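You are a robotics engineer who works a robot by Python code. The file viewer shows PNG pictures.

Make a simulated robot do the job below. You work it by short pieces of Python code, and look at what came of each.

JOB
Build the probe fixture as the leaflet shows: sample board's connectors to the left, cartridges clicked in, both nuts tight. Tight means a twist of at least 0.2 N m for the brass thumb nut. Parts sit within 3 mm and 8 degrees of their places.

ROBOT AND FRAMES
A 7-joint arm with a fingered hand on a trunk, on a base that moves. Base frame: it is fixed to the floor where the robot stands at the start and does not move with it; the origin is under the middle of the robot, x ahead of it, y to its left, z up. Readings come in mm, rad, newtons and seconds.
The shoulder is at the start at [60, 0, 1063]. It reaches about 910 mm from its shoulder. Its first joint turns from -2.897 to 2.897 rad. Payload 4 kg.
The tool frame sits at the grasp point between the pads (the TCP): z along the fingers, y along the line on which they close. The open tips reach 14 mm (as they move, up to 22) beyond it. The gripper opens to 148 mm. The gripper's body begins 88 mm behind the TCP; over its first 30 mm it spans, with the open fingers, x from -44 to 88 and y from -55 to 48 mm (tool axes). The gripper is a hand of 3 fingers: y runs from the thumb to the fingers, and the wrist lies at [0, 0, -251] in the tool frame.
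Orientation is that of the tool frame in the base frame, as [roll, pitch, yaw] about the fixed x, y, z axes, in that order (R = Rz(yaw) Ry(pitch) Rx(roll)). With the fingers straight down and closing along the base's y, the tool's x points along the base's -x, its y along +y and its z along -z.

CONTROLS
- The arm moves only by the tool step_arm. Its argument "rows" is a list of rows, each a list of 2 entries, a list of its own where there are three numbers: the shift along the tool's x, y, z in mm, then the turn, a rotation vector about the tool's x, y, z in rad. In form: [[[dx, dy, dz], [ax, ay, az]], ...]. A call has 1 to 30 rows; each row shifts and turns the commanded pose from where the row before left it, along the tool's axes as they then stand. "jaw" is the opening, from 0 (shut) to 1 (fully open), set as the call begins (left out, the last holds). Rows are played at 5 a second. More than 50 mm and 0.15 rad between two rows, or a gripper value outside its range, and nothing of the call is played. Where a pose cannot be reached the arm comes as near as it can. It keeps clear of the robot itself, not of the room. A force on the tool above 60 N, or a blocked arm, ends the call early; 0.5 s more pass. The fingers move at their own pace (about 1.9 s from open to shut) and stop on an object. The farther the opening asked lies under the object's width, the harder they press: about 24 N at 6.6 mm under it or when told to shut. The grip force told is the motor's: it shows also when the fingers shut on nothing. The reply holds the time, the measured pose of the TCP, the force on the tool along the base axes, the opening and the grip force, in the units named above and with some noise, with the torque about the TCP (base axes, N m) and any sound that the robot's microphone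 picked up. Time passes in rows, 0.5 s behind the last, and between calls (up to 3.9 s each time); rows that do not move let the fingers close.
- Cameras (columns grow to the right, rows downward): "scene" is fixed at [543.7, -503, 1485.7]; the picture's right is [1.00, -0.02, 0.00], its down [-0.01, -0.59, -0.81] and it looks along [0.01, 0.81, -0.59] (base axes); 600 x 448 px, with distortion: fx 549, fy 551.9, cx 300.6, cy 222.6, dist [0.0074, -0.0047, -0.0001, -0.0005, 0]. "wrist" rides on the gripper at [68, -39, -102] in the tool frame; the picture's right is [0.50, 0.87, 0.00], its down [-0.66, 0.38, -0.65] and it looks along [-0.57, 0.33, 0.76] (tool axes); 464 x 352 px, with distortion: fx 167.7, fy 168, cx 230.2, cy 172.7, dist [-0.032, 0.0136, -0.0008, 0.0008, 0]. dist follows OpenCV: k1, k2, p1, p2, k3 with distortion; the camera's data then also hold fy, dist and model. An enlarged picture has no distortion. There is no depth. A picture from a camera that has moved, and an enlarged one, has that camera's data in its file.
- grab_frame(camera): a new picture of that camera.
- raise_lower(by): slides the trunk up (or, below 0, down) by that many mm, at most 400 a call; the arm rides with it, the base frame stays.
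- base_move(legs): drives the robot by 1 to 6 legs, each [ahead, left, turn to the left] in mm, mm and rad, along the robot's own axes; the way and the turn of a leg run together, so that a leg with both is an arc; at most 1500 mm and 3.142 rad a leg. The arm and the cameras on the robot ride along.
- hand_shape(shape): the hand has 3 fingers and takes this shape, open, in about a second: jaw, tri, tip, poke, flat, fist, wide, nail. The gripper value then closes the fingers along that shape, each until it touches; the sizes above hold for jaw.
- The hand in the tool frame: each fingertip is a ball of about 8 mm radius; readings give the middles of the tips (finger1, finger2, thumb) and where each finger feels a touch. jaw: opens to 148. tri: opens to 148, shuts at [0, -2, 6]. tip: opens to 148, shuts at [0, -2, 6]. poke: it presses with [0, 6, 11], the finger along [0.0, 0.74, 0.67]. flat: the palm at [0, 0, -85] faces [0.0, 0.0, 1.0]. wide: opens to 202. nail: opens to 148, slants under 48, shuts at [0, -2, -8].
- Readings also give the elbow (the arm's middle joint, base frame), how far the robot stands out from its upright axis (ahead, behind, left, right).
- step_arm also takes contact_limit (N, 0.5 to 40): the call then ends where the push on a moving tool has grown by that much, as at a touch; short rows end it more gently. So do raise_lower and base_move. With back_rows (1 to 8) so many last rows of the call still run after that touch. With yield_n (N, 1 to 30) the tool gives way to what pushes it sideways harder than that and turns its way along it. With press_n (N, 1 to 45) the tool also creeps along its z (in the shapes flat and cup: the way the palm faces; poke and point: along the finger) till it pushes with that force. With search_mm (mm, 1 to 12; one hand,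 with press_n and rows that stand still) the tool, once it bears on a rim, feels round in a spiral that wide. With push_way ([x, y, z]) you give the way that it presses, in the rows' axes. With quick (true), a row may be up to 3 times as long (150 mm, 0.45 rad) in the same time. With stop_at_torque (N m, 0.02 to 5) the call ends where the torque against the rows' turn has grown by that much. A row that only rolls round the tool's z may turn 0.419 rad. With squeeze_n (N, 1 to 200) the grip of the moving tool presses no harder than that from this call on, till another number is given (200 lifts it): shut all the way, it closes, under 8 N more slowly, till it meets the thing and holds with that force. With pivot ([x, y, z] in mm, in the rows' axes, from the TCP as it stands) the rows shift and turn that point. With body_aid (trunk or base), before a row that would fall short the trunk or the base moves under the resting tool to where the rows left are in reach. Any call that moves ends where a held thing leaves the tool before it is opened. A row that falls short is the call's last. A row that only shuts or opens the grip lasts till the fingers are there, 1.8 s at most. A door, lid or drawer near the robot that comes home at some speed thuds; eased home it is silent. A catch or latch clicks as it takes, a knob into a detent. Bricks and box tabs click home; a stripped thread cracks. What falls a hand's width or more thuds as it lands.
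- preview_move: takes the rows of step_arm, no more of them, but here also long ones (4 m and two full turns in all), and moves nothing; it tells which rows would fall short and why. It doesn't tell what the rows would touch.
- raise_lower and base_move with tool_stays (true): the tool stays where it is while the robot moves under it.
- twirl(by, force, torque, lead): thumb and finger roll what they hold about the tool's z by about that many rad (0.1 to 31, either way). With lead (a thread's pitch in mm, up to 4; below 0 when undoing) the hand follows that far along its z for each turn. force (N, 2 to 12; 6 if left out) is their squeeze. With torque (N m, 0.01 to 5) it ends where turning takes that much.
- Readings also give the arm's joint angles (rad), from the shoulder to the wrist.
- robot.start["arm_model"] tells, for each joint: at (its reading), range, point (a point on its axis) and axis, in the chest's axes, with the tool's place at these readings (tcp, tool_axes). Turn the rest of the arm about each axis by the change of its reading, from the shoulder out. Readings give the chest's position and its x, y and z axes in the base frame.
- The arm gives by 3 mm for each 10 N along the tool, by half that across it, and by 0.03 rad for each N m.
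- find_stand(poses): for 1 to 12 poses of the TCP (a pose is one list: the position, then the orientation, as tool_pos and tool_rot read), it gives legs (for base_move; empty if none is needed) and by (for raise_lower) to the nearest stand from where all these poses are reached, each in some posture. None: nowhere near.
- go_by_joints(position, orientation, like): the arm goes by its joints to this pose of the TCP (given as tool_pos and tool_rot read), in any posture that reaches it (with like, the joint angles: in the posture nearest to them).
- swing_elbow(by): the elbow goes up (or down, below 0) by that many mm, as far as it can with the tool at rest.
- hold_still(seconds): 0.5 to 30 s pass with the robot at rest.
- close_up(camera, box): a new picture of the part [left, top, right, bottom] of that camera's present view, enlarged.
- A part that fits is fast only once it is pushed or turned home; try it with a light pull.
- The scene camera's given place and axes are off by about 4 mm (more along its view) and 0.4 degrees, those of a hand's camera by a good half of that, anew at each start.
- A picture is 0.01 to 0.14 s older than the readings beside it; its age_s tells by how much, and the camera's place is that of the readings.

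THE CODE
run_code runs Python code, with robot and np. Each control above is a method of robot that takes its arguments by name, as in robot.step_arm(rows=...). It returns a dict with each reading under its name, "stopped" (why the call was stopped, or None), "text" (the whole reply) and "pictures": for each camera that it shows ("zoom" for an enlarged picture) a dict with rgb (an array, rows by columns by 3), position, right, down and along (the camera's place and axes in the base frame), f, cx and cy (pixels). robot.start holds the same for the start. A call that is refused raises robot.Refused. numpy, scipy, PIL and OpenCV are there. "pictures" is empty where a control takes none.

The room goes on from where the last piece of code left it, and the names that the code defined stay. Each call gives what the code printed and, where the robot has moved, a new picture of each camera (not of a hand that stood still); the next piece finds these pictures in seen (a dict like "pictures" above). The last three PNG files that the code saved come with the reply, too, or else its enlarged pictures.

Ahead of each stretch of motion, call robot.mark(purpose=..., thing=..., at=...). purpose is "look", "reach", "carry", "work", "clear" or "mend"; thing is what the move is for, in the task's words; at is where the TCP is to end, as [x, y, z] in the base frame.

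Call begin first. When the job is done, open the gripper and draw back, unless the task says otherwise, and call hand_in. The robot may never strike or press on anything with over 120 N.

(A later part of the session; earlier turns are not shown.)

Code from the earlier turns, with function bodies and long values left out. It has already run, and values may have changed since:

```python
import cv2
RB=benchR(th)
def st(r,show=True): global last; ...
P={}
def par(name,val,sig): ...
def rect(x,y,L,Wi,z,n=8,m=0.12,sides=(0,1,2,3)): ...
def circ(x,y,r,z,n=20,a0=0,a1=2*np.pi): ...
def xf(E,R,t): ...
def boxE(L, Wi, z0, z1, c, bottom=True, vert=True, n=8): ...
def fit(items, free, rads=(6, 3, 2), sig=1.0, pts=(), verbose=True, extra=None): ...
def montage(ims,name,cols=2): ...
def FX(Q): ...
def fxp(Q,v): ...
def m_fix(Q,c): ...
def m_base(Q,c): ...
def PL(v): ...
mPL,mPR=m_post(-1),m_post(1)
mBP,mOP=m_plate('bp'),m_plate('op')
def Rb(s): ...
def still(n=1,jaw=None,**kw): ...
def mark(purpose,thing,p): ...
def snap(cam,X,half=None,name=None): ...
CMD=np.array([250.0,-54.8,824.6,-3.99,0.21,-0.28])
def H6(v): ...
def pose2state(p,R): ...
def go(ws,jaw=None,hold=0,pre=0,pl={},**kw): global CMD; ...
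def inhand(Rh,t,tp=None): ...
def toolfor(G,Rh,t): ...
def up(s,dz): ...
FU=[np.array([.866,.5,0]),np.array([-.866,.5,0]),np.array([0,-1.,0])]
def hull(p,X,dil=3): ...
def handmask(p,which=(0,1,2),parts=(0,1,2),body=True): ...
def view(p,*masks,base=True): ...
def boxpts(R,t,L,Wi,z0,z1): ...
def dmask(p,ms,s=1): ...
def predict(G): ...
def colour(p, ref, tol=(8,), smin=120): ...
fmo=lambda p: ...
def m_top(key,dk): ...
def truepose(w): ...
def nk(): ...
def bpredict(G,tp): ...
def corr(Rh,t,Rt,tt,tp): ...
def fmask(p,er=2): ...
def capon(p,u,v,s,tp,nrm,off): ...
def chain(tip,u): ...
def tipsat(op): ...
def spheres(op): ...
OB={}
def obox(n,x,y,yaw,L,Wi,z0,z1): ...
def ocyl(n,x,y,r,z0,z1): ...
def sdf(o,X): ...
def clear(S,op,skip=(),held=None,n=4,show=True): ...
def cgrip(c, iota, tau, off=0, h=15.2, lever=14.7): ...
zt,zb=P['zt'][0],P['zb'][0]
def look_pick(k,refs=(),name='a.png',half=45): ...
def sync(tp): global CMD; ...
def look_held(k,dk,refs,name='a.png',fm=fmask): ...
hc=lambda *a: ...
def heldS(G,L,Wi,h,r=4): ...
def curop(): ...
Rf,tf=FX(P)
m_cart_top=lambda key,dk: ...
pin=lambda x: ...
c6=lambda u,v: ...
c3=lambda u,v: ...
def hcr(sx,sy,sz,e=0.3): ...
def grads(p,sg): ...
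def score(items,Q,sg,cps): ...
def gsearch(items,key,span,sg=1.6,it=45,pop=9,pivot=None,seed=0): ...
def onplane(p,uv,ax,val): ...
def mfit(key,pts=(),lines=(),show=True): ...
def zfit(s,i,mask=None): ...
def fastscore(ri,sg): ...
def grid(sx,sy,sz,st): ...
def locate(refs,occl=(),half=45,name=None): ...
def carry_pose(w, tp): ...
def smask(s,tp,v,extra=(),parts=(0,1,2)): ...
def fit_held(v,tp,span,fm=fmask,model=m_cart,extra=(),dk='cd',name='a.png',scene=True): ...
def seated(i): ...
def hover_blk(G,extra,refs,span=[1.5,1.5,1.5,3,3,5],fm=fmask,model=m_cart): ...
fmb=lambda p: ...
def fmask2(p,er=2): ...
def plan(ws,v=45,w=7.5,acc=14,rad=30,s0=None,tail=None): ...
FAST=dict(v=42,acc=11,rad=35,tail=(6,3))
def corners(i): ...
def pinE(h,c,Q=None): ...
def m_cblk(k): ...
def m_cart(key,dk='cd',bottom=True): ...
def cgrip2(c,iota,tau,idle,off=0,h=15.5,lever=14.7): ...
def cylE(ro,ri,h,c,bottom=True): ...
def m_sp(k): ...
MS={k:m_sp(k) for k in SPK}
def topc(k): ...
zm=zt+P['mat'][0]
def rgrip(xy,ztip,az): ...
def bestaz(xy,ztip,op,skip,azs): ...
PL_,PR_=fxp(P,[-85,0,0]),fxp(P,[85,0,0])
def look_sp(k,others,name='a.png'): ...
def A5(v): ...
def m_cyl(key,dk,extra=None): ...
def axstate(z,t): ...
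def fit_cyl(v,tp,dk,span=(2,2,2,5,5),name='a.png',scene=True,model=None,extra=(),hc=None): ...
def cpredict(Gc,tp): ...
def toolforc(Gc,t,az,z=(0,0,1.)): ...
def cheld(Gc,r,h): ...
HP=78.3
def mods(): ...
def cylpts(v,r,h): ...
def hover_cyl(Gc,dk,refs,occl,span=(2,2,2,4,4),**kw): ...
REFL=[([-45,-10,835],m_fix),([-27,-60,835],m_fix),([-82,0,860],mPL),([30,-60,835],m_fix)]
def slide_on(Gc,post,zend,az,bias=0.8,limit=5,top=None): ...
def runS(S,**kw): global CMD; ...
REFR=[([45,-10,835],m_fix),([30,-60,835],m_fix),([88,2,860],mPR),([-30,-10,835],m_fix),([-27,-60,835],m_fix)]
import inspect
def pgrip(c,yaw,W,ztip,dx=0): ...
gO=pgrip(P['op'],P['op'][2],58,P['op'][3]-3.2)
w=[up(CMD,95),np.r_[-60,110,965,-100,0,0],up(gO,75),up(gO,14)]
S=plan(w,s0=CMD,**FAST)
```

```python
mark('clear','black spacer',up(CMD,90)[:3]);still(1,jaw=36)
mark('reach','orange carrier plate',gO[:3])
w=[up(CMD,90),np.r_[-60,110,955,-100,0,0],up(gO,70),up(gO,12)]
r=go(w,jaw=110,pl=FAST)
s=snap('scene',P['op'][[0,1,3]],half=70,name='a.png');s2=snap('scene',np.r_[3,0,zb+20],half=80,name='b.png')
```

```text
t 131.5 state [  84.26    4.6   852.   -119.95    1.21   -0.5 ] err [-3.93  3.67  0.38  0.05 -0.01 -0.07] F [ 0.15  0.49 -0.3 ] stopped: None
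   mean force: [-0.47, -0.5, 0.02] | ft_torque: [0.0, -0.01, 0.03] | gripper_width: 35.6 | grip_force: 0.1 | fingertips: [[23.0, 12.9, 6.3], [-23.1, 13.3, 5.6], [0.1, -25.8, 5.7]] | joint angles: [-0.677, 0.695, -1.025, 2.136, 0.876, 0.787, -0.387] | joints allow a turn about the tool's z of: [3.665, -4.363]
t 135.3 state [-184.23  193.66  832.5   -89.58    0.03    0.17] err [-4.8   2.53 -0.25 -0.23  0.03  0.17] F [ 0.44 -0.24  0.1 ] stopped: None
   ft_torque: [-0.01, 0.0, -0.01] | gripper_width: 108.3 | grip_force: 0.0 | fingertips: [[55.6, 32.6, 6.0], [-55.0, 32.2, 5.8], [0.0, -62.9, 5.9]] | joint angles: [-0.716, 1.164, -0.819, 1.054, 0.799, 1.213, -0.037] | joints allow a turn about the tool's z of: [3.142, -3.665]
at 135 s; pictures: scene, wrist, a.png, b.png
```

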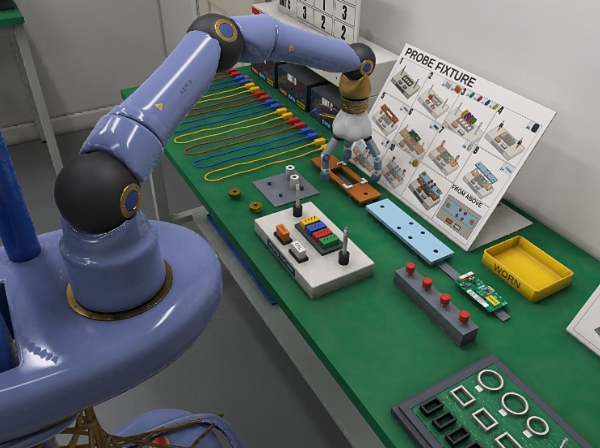

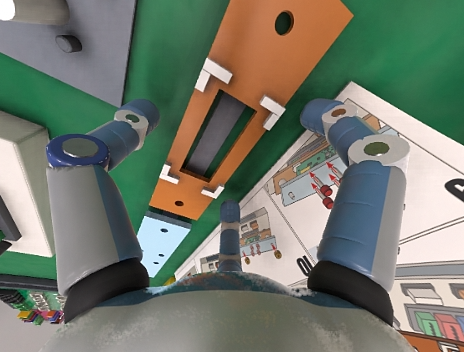

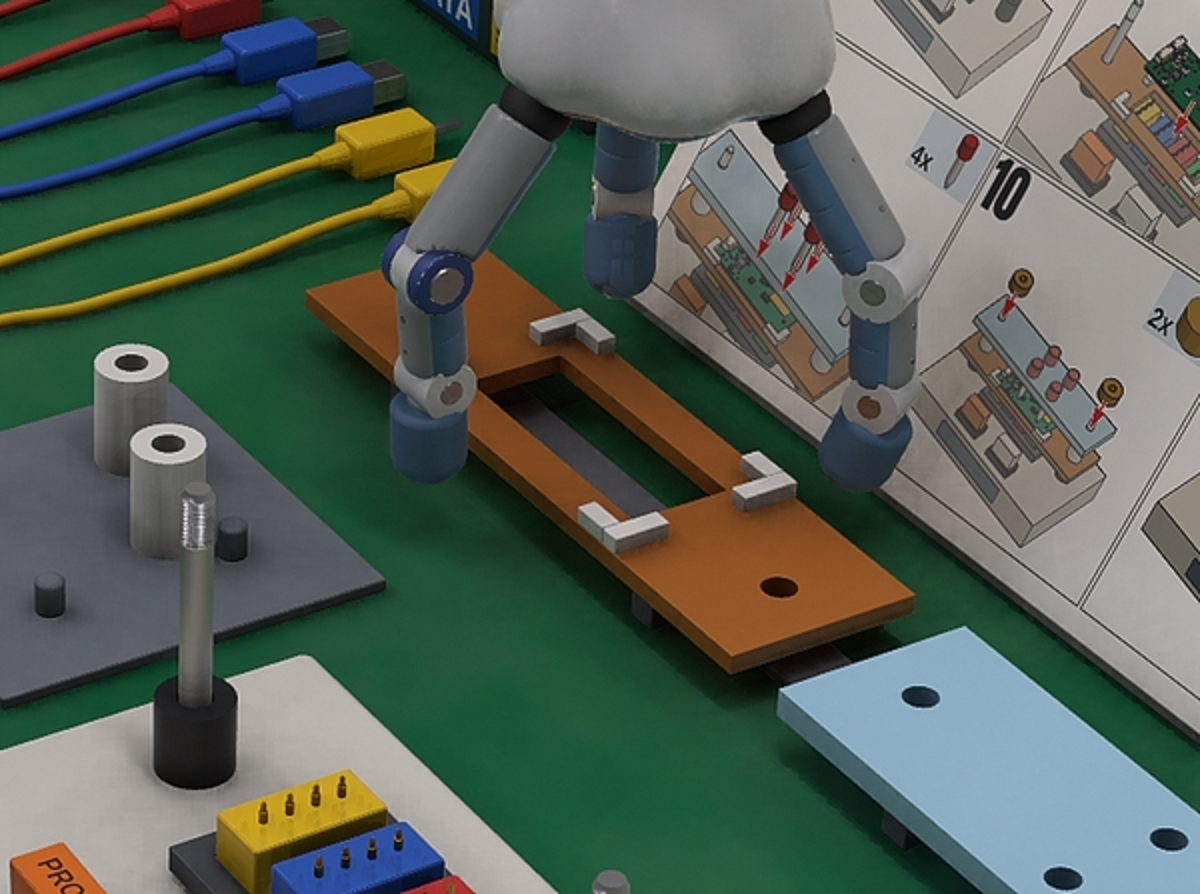

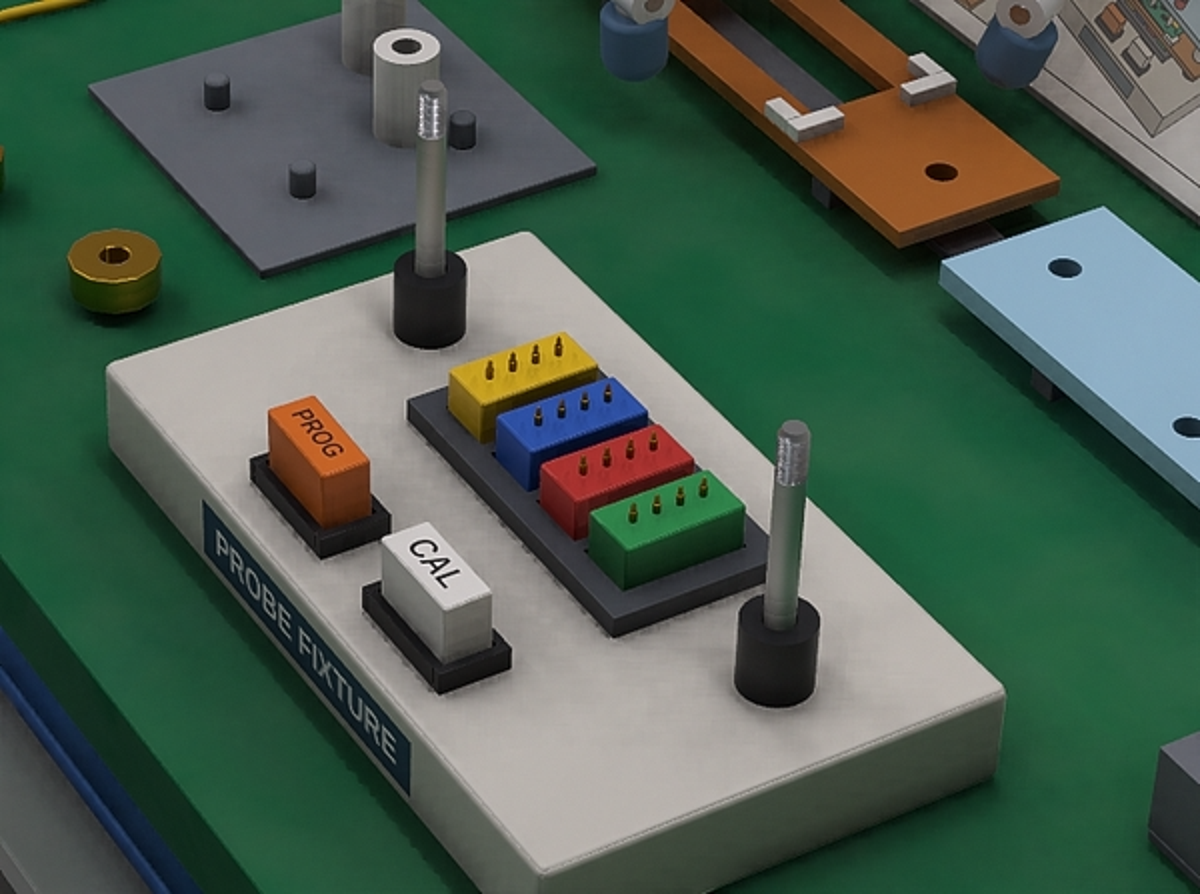

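```python
Ro,to=PL(P['op'])
ri=locate([(to+Ro@[-72,0,0],mOP),(to+Ro@[30,0,0],mOP),(np.r_[P['ws2'],zm+15],MS['ws2'])],half=60,name='a.png')
tp=truepose(ri[0][0]);print(pose2state(*tp),pose2state(*tp)-CMD)
print(ri[0][0]['rgb'].shape, ri[0][0]['f'])
```

```text
[-181.12  193.98  832.87  -89.58    0.11   -0.12] [-1.69  2.84  0.12 -0.23  0.11 -0.12]
(354, 464, 3) 637.5
at 135 s; pictures: a.png
```

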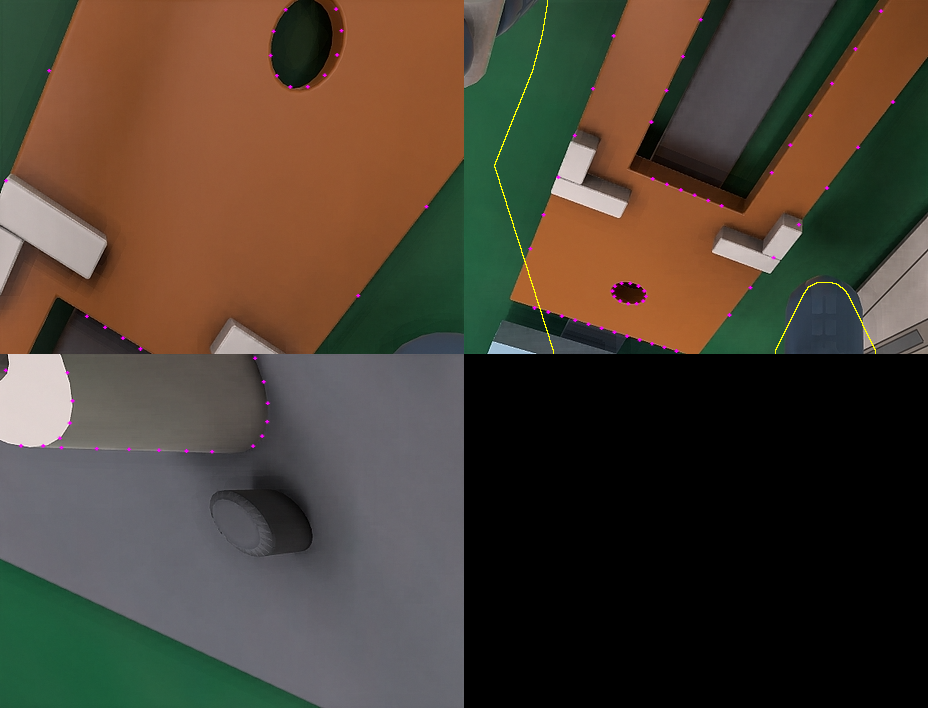

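```python
sync(tp)
g=gO.copy();g[:2]=CMD[:2]+0.85*(gO[:2]-CMD[:2])
r=go([g],jaw=98,pl=dict(v=6,w=2,acc=4),contact_limit=6)
if not r['stopped']:
    r=still(6,jaw=0,squeeze_n=7)
    s=snap('scene',P['op'][[0,1,3]],half=55,name='a.png')
```

```text
t 136.6 state [-180.98  193.36  821.7   -88.95   -0.04    0.11] err [-1.29  1.8   0.95  0.4  -0.04  0.11] F [-0.31  0.06 -0.8 ] stopped: None
   ft_torque: [-0.02, 0.02, 0.0] | gripper_width: 97.5 | grip_force: 0.0 | fingertips: [[48.7, 27.9, 6.1], [-48.7, 27.8, 6.2], [-0.4, -56.9, 5.5]] | joint angles: [-0.716, 1.169, -0.808, 1.075, 0.801, 1.187, -0.056] | joints allow a turn about the tool's z of: [3.142, -3.665]
t 139.0 state [-180.98  193.36  821.6   -88.95   -0.04    0.11] err [-1.29  1.8   0.85  0.4  -0.04  0.11] F [ 0.02  0.45 -0.5 ] stopped: None
   mean force: [0.03, 0.3, 0.17] | ft_torque: [-0.02, 0.03, 0.01] | gripper_width: 72.4 | grip_force: 7.1 | fingertips: [[35.4, 21.7, 5.9], [-34.7, 20.8, 6.7], [0.1, -48.0, 6.0]] | touch: [[35.1, 15.6, 6.4], [-34.4, 14.9, 6.1], [-0.7, -42.6, 5.7]] | joint angles: [-0.716, 1.171, -0.806, 1.073, 0.801, 1.187, -0.056] | joints allow a turn about the tool's z of: [3.142, -3.665]
at 139 s; pictures: scene, wrist, a.png
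```

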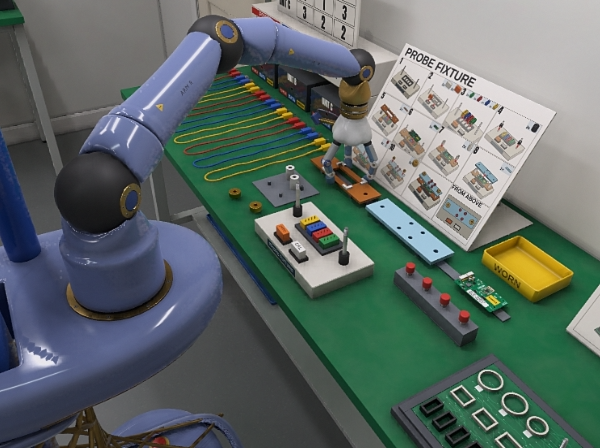

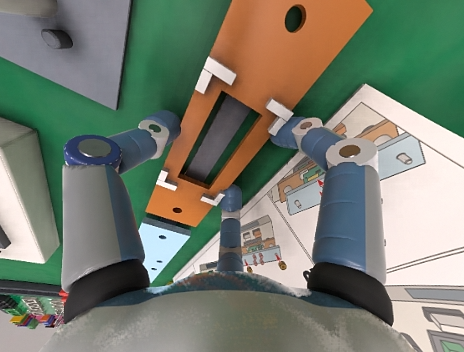

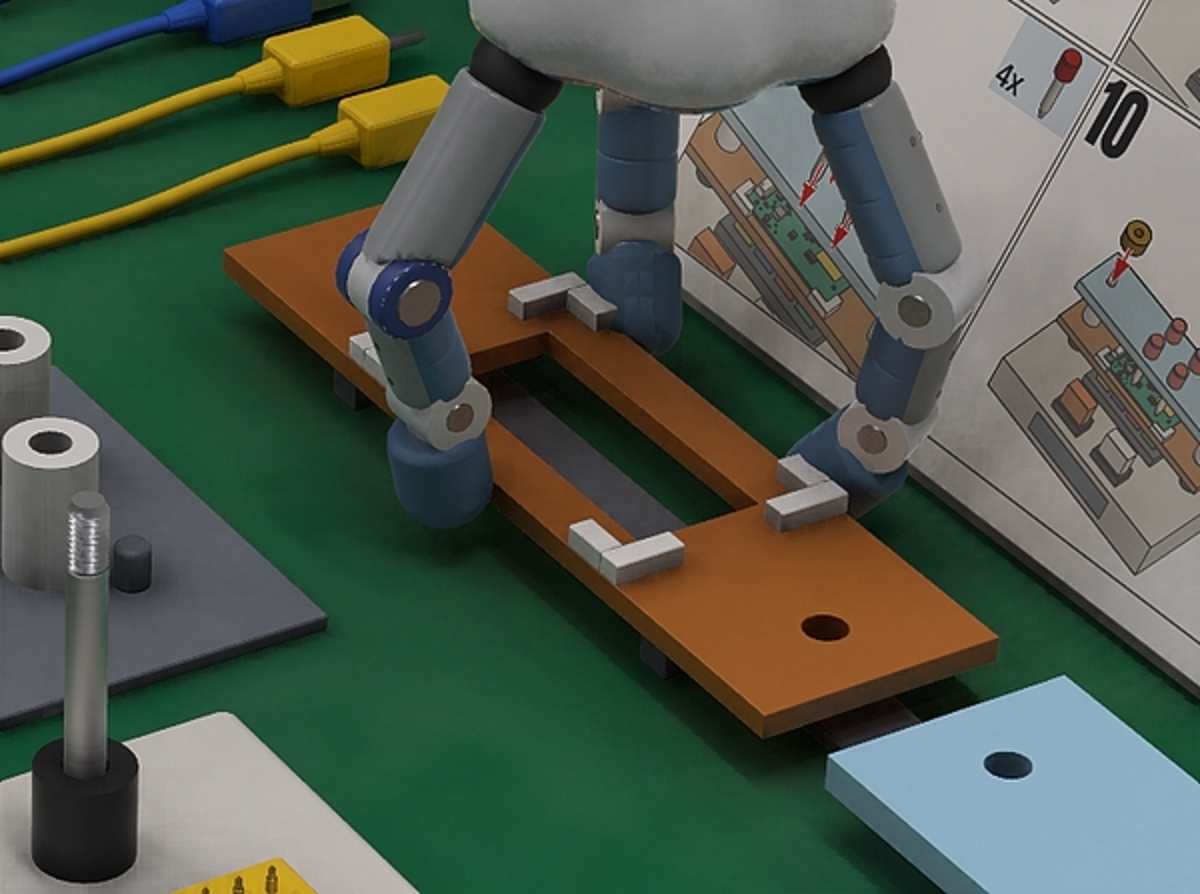

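```python
print(H6([0,0,0,10,0,0])[0].round(2),H6([0,0,0,0,10,0])[0].round(2),H6([0,0,0,0,0,10])[0].round(2))
def m_hp(key,k):
    def m(Q,c):
        R,t=H6(Q[key]);L,Wi,h,r=Q[k+'d'];E,M=boxE(L,Wi,-h,0,R.T@(c-t),n=30,vert=False)
        Es=[E]+[circ(s*Q['post'][0],0,r,0,24) for s in (-1,1)]
        if k=='bp': Es+=[circ(x,y,Q['bph'][4],0,16) for x in Q['bph'][:2] for y in Q['bph'][2:4]]
        else: Es+=[rect(0,0,*Q['opw'],0,10,0.2)]
        E=np.vstack(Es);return xf(E,R,t),np.r_[M,np.ones(len(E)-len(M),bool)]
    return m
print(P['post'])
ri=locate([(np.r_[P['ws2'],zm+15],MS['ws2']),(np.r_[P['ws1'],zm+15],MS['ws1']),(PL(P['bp'])[1]+[-70,0,0],mBP)],half=50,name='b.png')
tp=truepose(ri[0][0]);print(pose2state(*tp),pose2state(*tp)-CMD)
```

```text
[[ 0.98 -0.17  0.  ]
 [ 0.17  0.98  0.  ]
 [ 0.    0.    1.  ]] [[ 1.    0.    0.  ]
 [ 0.    0.98 -0.17]
 [ 0.    0.17  0.98]] [[ 0.98  0.    0.17]
 [ 0.    1.    0.  ]
 [-0.17  0.    0.98]]
[84.94  3.95 78.23]
[-178.67  192.35  823.14  -89.     -0.03    0.13] [ 1.02  0.79  2.4   0.35 -0.03  0.13]
at 139 s; pictures: b.png
```

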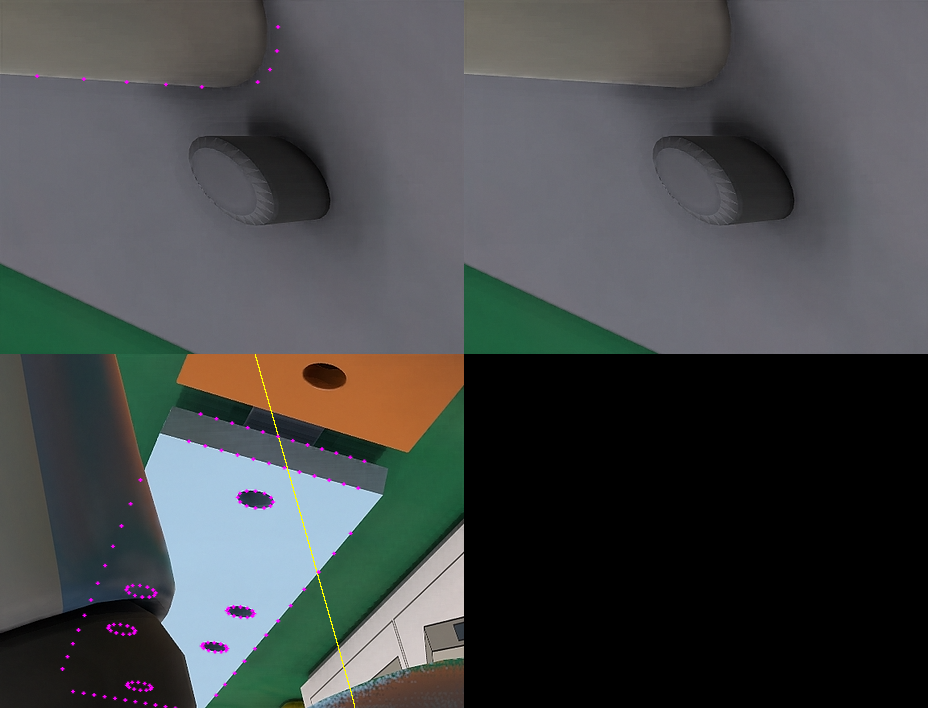

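```python
def pl_views(v,k,scene=True,extra=(),occl_s=()):
    R,t=H6(v);m=m_hp('h',k);its=[]
    for x,hf in [(-88,48),(-40,60),(70,45)]:
        q=snap('wrist',t+R@[x,0,0],half=hf);its.append((view(fmask(q,0) if k=='op' else q,handmask(q,parts=(0,1)) if k=='op' else handmask(q),*[hull(q,e,4) for e in extra]),m))
    if scene:
        for x in (-70,70):
            q=snap('scene',t+R@[x,0,0],half=50);q['tp']=tp;its.append((view(q,handmask(q),*[hull(q,e,4) for e in list(extra)+list(occl_s)]),m))
    return its
q=snap('wrist',PL(P['op'])[1],half=60);print(q.keys(),type(q['tp']),q['tp'])
```

```text
dict_keys(['position', 'right', 'down', 'along', 'f', 'cx', 'cy', 'age_s', 'rgb', 'tool', 'cam', 't', 'tp', 'tips']) <class 'tuple'> (array([-180.98,  193.36,  821.6 ]), array([[-1.  , -0.02, -0.  ],
       [-0.02,  1.  , -0.  ],
       [ 0.  , -0.  , -1.  ]]))
at 139 s; pictures: 373_zoom.png
```

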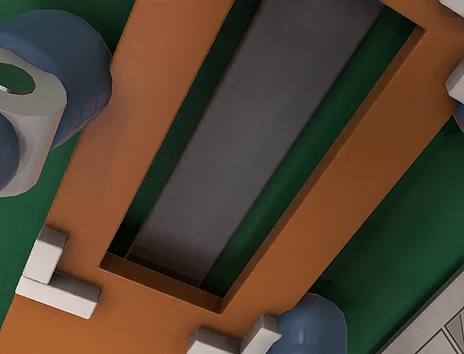

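```python
def pl_views(v,k,scene=True,extra=(),occl_s=(),tp=None):
    R,t=H6(v);m=m_hp('h',k);its=[]
    for x,hf in [(-90,50),(-35,62),(65,45)]:
        q=snap('wrist',t+R@[x,0,0],half=hf)
        hm=handmask(q,body=False,parts=(1,2))
        its.append((view(q,hm,*[hull(q,e,4) for e in extra]),m))
    if scene:
        for x in (-70,70):
            q=snap('scene',t+R@[x,0,0],half=50)
            if tp is not None: q['tp']=tp
            its.append((view(q,handmask(q),*[hull(q,e,4) for e in list(extra)+list(occl_s)]),m))
    return its
v=np.r_[P['op'][[0,1,3,2]],0,0];par('h',v,[2,2,.5,1.5,.5,.5])
k=nk();par(k,np.zeros(6),[2,2,2,1.5,1.5,1.5]);P[k][:3]=RB@(CMD[:3]+[0,0,.5]-np.array([-180.98,193.36,821.6]))
its=pl_views(v,'op')
fit(its,['h',k],rads=(12,8,4,2.5))
montage([dmask(p,[m]) if p['cam']=='wrist' else cv2.resize(dmask(p,[m]),(464,354)) for p,m in its],'a.png',3)
tp=truepose(its[0][0]);print(pose2state(*tp),pose2state(*tp)-CMD)
```

```text
n 436 median px 0.13
  h [-179.62  178.39  817.77    0.62    0.19    0.04] +- [0.51 0.36 0.38 0.05 0.09 0.04]
  n139.0 [ 0.16 -2.07  0.67 -1.72 -0.94 -0.14] +- [0.18 0.59 0.39 1.04 1.28 1.1 ]
[-179.09  190.87  822.07  -89.01   -0.04    0.06] [ 0.6  -0.69  1.32  0.34 -0.04  0.06]
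at 139 s; pictures: a.png
```

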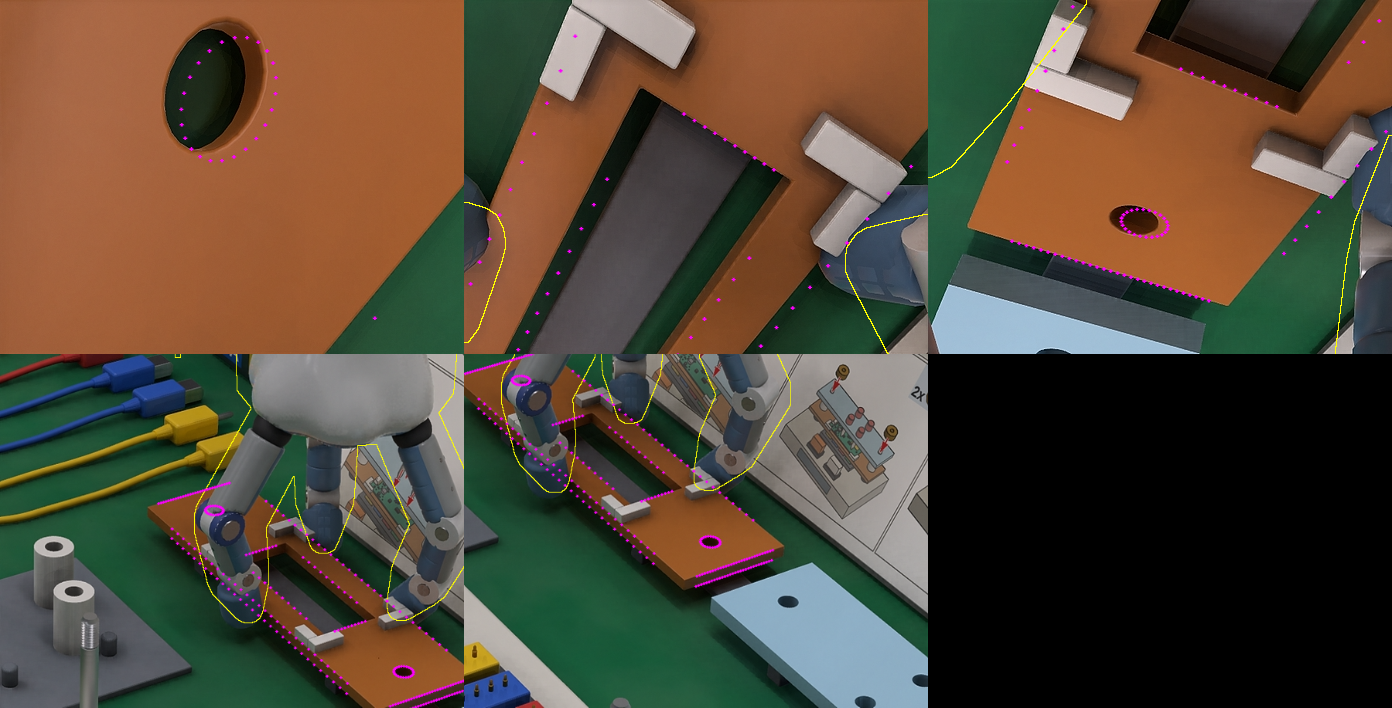

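```python
def gridcam(ri,k,span=(4,4,3.2,0.4)):
    P[k][:]=0;D=grid(*span);sc=fastscore(ri,2.5)(D)-0.08*(D*D).sum(1);P[k][:3]=RB@D[sc.argmax()]
def show(its,name='a.png',cols=3): montage([dmask(p,[m]) if p['cam']=='wrist' else cv2.resize(dmask(p,[m]),(464,354),interpolation=cv2.INTER_AREA) for p,m in its],name,cols)
def pl_views(v,k,scene=True,extra=(),occl_s=(),tp=None):
    R,t=H6(v);m=m_hp('h',k);its=[]
    for x,hf in [(-80,85),(-30,62),(65,45)]:
        q=snap('wrist',t+R@[x,0,0],half=hf)
        hm=handmask(q,body=False,parts=(1,2))
        its.append((view(q,hm,*[hull(q,e,4) for e in extra]),m))
    if scene:
        for x in (-70,70):
            q=snap('scene',t+R@[x,0,0],half=50)
            if tp is not None: q['tp']=tp
            its.append((view(q,handmask(q),*[hull(q,e,4) for e in list(extra)+list(occl_s)]),m))
    return its
its=pl_views(P['h'],'op');gridcam(its[:3],k)
fit(its,['h',k],rads=(6,4,2.5));show(its)
tp=truepose(its[0][0]);print(pose2state(*tp),pose2state(*tp)-CMD)
```

```text
n 539 median px 0.16
  h [-179.4   178.23  817.92    0.6     0.14    0.02] +- [0.5  0.36 0.38 0.05 0.09 0.03]
  n139.0 [ 1.94 -1.33  0.72 -1.93 -1.62  0.54] +- [0.16 0.57 0.38 0.96 1.26 0.87]
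[-178.86  192.89  822.18  -88.97   -0.01    0.03] [ 0.83  1.33  1.43  0.38 -0.01  0.03]
at 139 s; pictures: a.png
```

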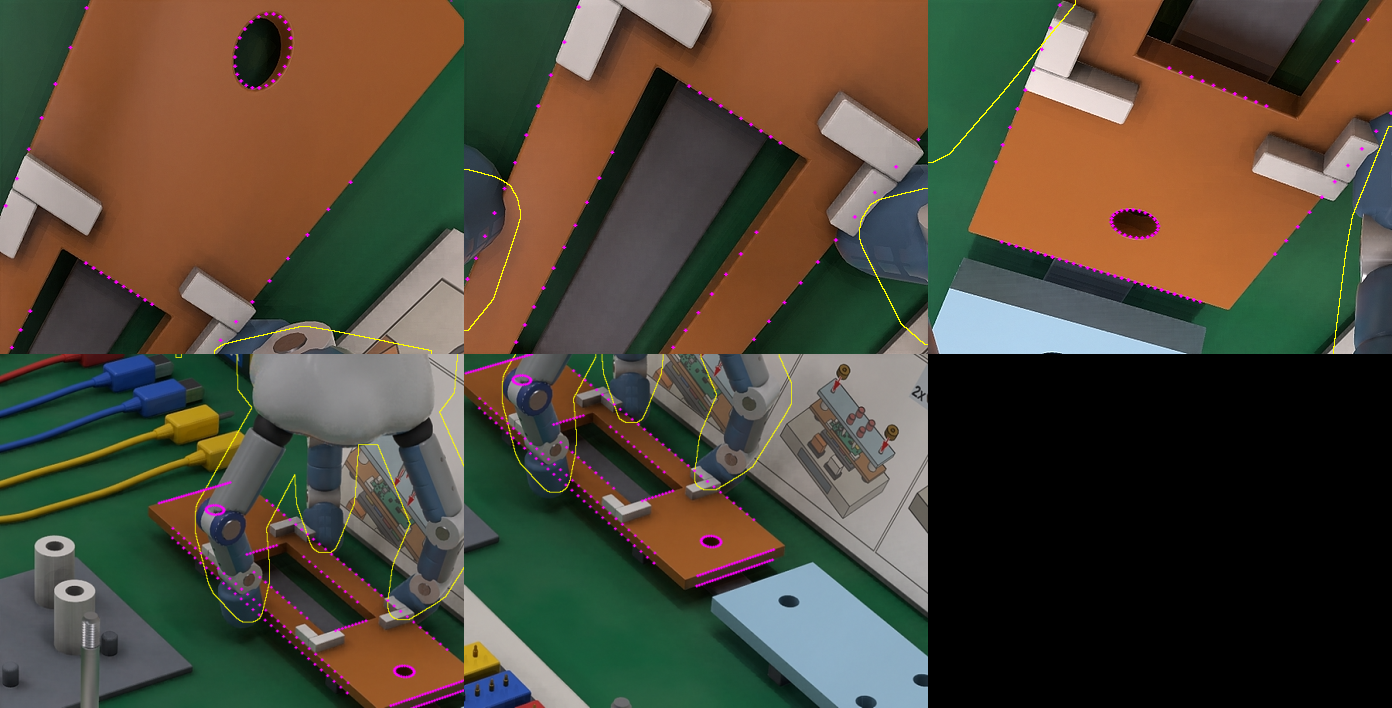

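```python
sync(tp);G=inhand(*H6(P['h']),tp);print(G)
C0=fxp(P,[0,0,0]);print(C0,Rf.round(3))
def plateS(G,L,Wi,h,r=3):
    X=np.array([(a,b,-h/2) for a in np.linspace(-L/2+r,L/2-r,30) for b in np.linspace(-Wi/2+r,Wi/2-r,8)]);return np.c_[X@G[0].T+G[1],np.full(len(X),h/2)]
hv=toolfor(G,Rf,np.r_[C0[:2],zb+HP+6+6]);print(hv)
w=[up(CMD,45),np.r_[-120,135,940,hv[3:]],up(hv,20),hv]
S=plan(w,s0=CMD,**FAST);print(S.round(0)[:,:3].T)
c=clear(S[3:],80,skip=('op',),held=plateS(G,210,58,6))
fin=toolfor(G,Rf,np.r_[C0[:2],zb+26]);c=clear(fin,82,skip=('op','postL','postR'))
c=clear(fin,100,skip=('op','postL','postR'))
```

```text
(array([[-1.  , -0.01,  0.  ],
       [-0.01,  1.  , -0.  ],
       [-0.  , -0.  , -1.  ]]), array([  0.81, -14.65,   4.27]))
[  2.82   0.87 830.7 ] [[ 1.   -0.01  0.  ]
 [ 0.01  1.    0.  ]
 [ 0.    0.    1.  ]]
[  3.36  15.54 925.23 -88.94  -0.16   0.  ]
[[-179. -179. -179. -174. -157. -135. -110.  -81.  -52.  -26.   -7.    3.    3.    3.    3.]
 [ 193.  193.  193.  188.  171.  150.  125.   97.   69.   44.   25.   16.   16.   16.   16.]
 [ 822.  828.  843.  868.  894.  921.  938.  942.  943.  944.  943.  937.  931.  928.  925.]]
  clearance [(6.0, 'postL', 'held', np.float64(11.0)), (6.0, 'postR', 'held', np.float64(11.0)), (32.2, 'leaf1', 'f1.2', np.float64(0.0)), (35.2, 'leaf2', 'f1.1', np.float64(0.0))]
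  clearance [(9.3, 'red', 'f2.2', np.float64(0.0)), (9.6, 'blue', 'f2.2', np.float64(0.0)), (11.4, 'frame', 'f2.2', np.float64(0.0)), (13.5, 'yel', 'f0.2', np.float64(0.0))]
  clearance [(10.5, 'cal', 'f2.2', np.float64(0.0)), (12.1, 'prog', 'f2.2', np.float64(0.0)), (16.3, 'base', 'f1.2', np.float64(0.0)), (16.5, 'frame', 'f0.2', np.float64(0.0))]
at 139 s; pictures: none, as the robot has not moved
```

```python
mark('carry','orange carrier plate',fin[:3])
r=go(w,pl=FAST)
s=snap('scene',np.r_[3,0,zb+55],half=80,name='a.png')
```

```text
t 142.3 state [ -0.63  15.51 923.7  -88.95  -0.15   0.34] err [-3.99 -0.03 -1.53 -0.01  0.    0.34] F [-0.61  0.56 -0.8 ] stopped: None
   ft_torque: [-0.02, 0.0, 0.01] | gripper_width: 72.9 | grip_force: 6.7 | fingertips: [[34.9, 20.5, 5.6], [-34.7, 20.8, 6.7], [0.1, -48.0, 6.0]] | touch: [[35.1, 15.1, 6.0], [-34.7, 14.7, 5.7], [-0.5, -42.4, 6.7]] | joint angles: [-0.934, 0.529, -1.082, 2.04, 0.595, 0.93, -0.487] | joints allow a turn about the tool's z of: [4.014, -2.967]
at 142 s; pictures: scene, wrist, a.png
```

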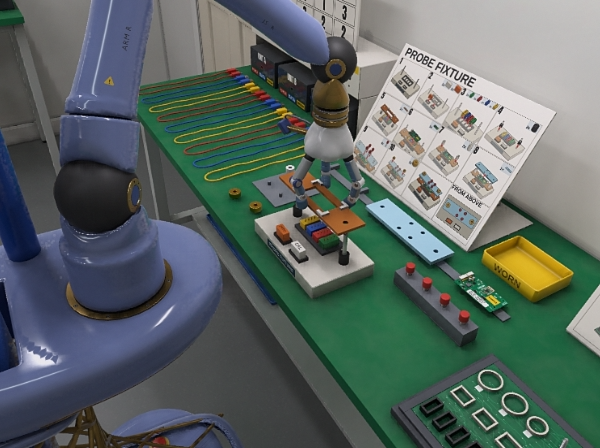

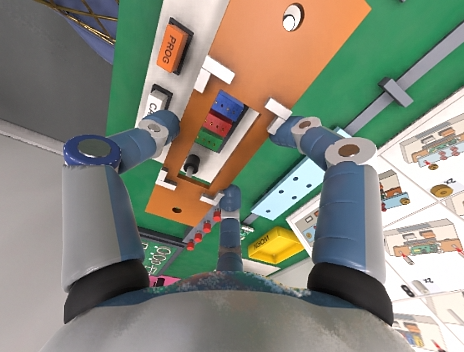

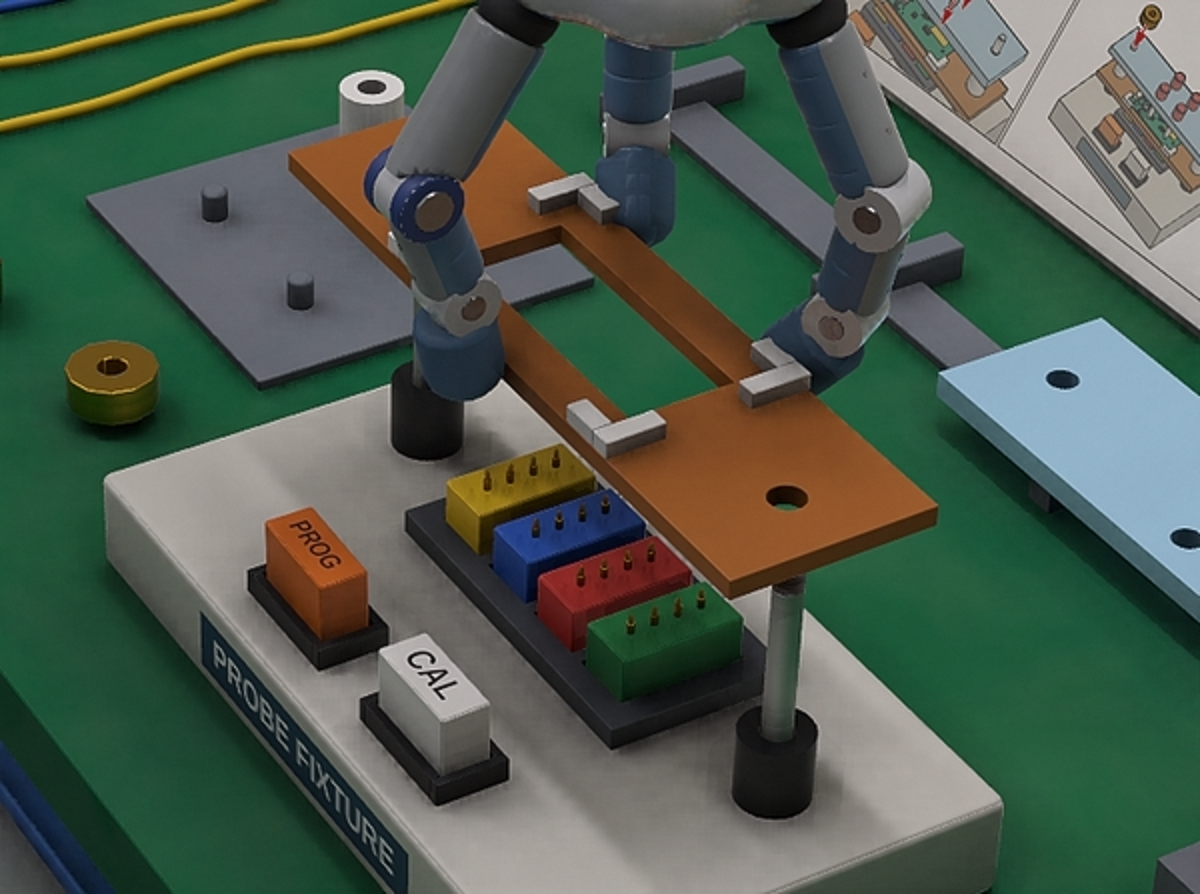

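```python
def plate_occ(v,k):
    R,t=H6(v);L,Wi,h,_=P[k+'d']
    if k=='bp': return [boxpts(R,t,L,Wi,-h,0)]
    return [boxpts(R,t+R@[s*72.5,0,0],66,Wi+1,-h,5) for s in (-1,1)]+[boxpts(R,t+R@[0,s*22,0],82,15,-h,5) for s in (-1,1)]
def m_mods(Q,c):
    Es=[];Ms=[]
    for sx in (-1,1):
        R,t=FX(Q);t=t+R@[sx*30,Q['so'][1] if 0 else -64,0];L,Wi,h=Q['md'];E=rect(0,0,L,Wi,h,10,.1);Es.append(xf(E,R,t))
    E=np.vstack(Es);return E,np.ones(len(E),bool)
print(P['so'],P['sl'],[ (np.round(x[0],1),x[1]) for x in REFL+REFR])
v=bpredict(G,(CMD[:3],Rb(CMD)));occ=plate_occ(v,'op')
ri=locate([(fxp(P,[-30,-64,15]),m_fix),(fxp(P,[-30,-75,0]),m_base),(PR_+[0,0,30],mPR),(PL(P['bp'])[1]+[20,0,0],mBP)],occ+mods(),half=45,name='a.png')
tp=truepose(ri[0][0]);print(pose2state(*tp),pose2state(*tp)-CMD)
```

```text
[ 29.97 -63.94  38.38  20.59  33.03  14.95   6.72] [22.98 18.99 36.88] [(array([-45, -10, 835]), <function m_fix at 0x7f5d4fafbe20>), (array([-27, -60, 835]), <function m_fix at 0x7f5d4fafbe20>), (array([-82,   0, 860]), <function m_post.<locals>.m at 0x7f5d4fb48720>), (array([ 30, -60, 835]), <function m_fix at 0x7f5d4fafbe20>), (array([ 45, -10, 835]), <function m_fix at 0x7f5d4fafbe20>), (array([ 30, -60, 835]), <function m_fix at 0x7f5d4fafbe20>), (array([ 88,   2, 860]), <function m_post.<locals>.m at 0x7f5d4fb487c0>), (array([-30, -10, 835]), <function m_fix at 0x7f5d4fafbe20>), (array([-27, -60, 835]), <function m_fix at 0x7f5d4fafbe20>)]
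[  2.47  14.37 925.43 -88.95  -0.22   0.22] [-0.88 -1.17  0.2  -0.01 -0.07  0.21]
at 142 s; pictures: a.png
```

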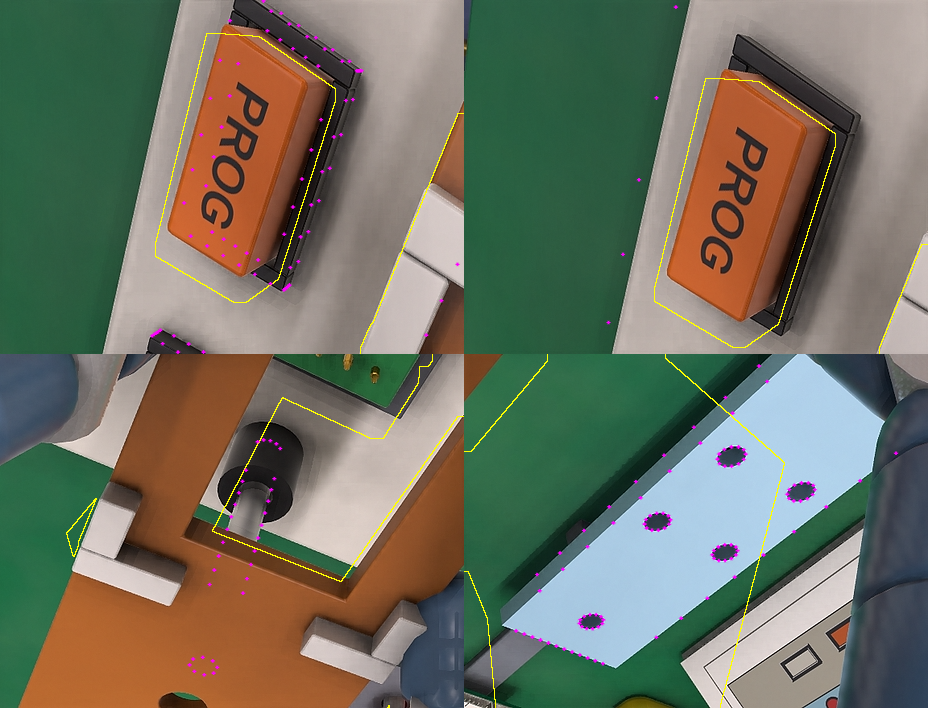

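```python
k=nk();sync(tp);v=bpredict(G,tp);par('h',v,[1,1,1,1,1,1])
postocc=[]
its=pl_views(v,'op',tp=tp)
fit(its+ri[:1]+ri[2:],['h',k],rads=(5,3,2.5));show(its)
tp=truepose(its[0][0]);print(pose2state(*tp));R,t=H6(P['h'])
print('holeL-post',(t+R@[-84.94,0,-6])-PL_,'holeR',(t+R@[84.94,0,-6])-PR_)
q=snap('wrist',PL_+[0,0,HP+5],half=39);q2=snap('scene',PR_+[0,0,HP-10],half=50)
montage([dmask(q,[mPL,m_hp('h','op')],2),dmask(q2,[mPR,m_hp('h','op')],2)[94:802,136:1064]],'b.png')
```

```text
n 549 median px 0.19
  h [  1.9   -1.04 920.85   0.77   0.2   -0.06] +- [0.05 0.04 0.05 0.03 0.08 0.02]
  n142.3 [ 0.82 -2.34  0.32 -2.55 -0.89  0.83] +- [0.07 0.1  0.1  0.54 0.33 0.3 ]
[  2.35  14.38 925.37 -88.94  -0.24   0.15]
holeL-post [-0.85 -2.09 84.05] holeR [-0.98 -1.68 84.24]
at 142 s; pictures: a.png, b.png
```

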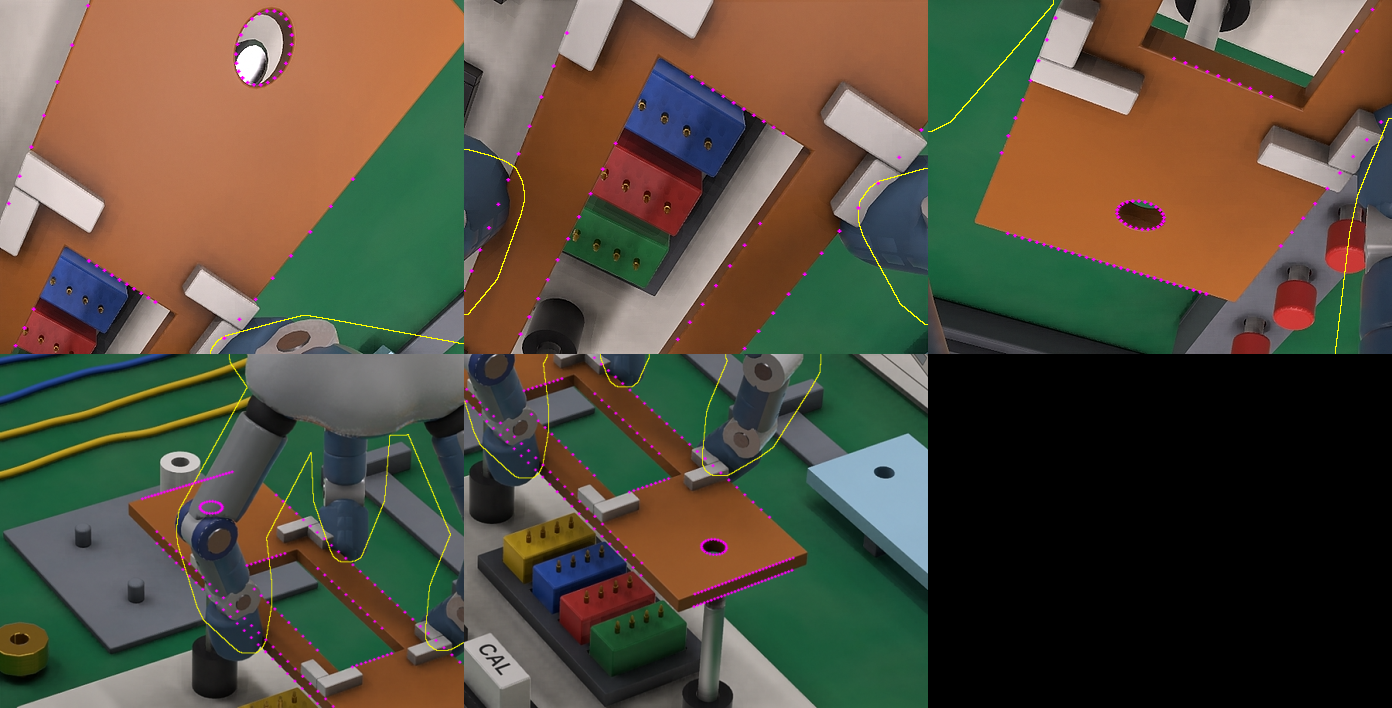

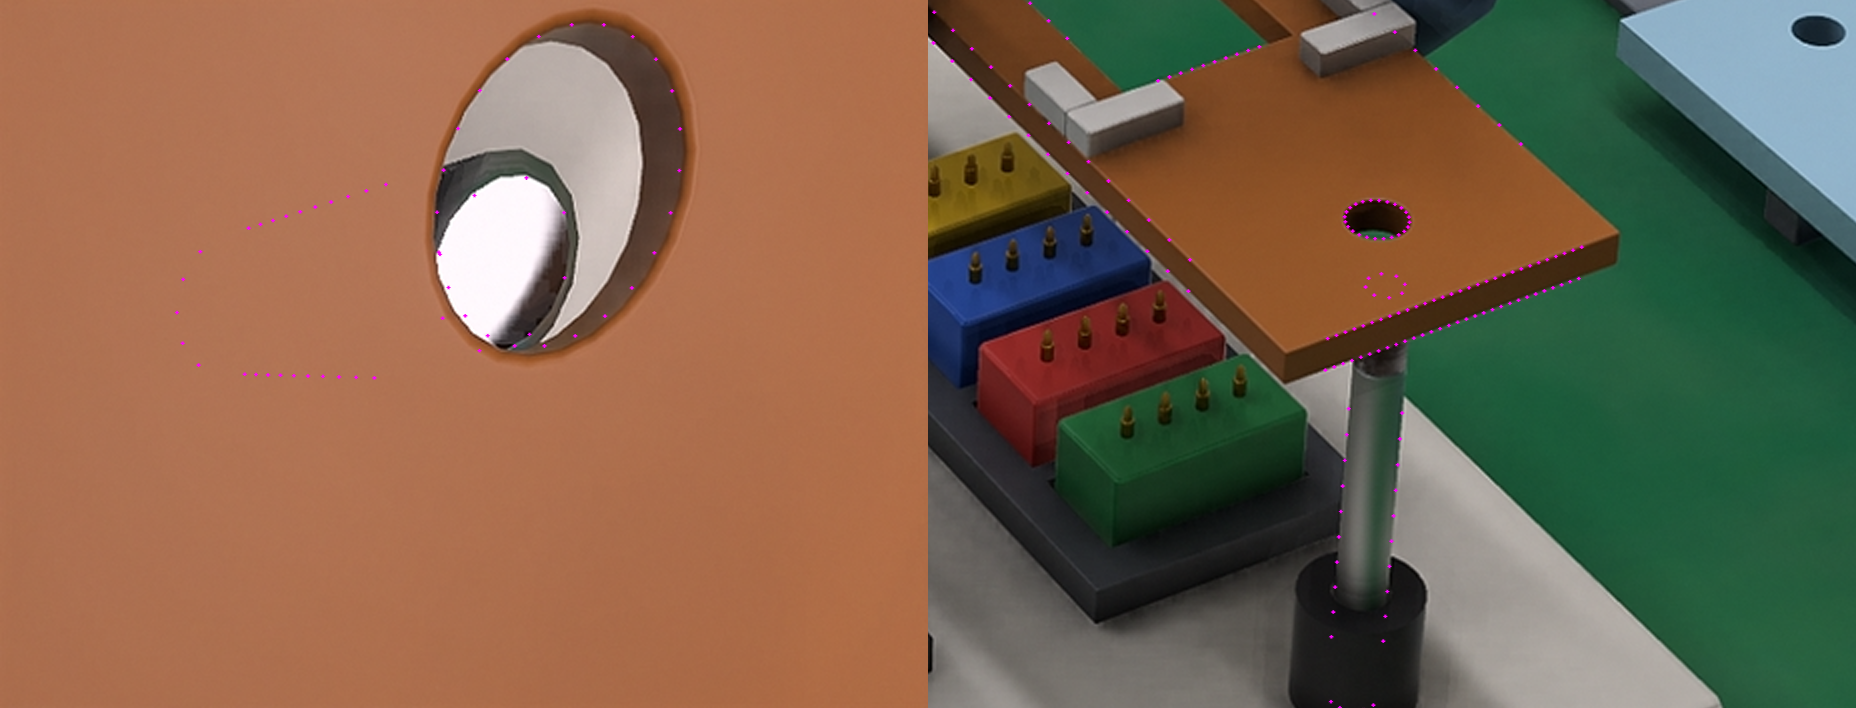

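```python
sync(tp);G=inhand(*H6(P['h']),tp)
def plate_on(G,v,h,zend,bias=.85,limit=5):
    t=np.r_[v[:2]+bias*(C0[:2]-v[:2]),zb+HP+h+1.5];g=toolfor(G,Rf,t);print('step',g-CMD)
    e=g.copy();e[2]+=zend-t[2];e[:2]+=(1-bias)*(C0[:2]-v[:2])*0.5
    S=np.vstack([plan([g,up(g,-5)],s0=CMD,v=2.5,w=1.5,acc=3,rad=.4),np.linspace(up(g,-5),e,int(np.ceil((g[2]-5-e[2])/4.9))+1)[1:]])
    return runS(S,contact_limit=limit)
r=plate_on(G,P['h'],6,zb+26.3)
s=snap('scene',np.r_[3,0,zb+35],half=70,name='a.png')
```

```text
step [ 0.83  1.64 -4.4  -0.14 -0.2   0.06]
t 146.0 state [  0.03  16.29 860.2  -88.95  -0.15   0.34] err [-3.22  0.13 -1.27  0.13  0.28  0.13] F [-0.41  0.91 -0.2 ] stopped: None
   ft_torque: [-0.02, -0.01, 0.02] | gripper_width: 72.9 | grip_force: 6.8 | fingertips: [[33.8, 21.1, 6.5], [-34.7, 20.8, 6.7], [0.1, -48.0, 6.0]] | touch: [[34.4, 14.1, 6.1], [-35.5, 14.7, 5.7], [-0.1, -42.6, 6.1]] | joint angles: [-0.819, 0.649, -0.939, 2.084, 0.757, 0.799, -0.611] | joints allow a turn about the tool's z of: [4.014, -4.014]
at 146 s; pictures: scene, wrist, a.png
```

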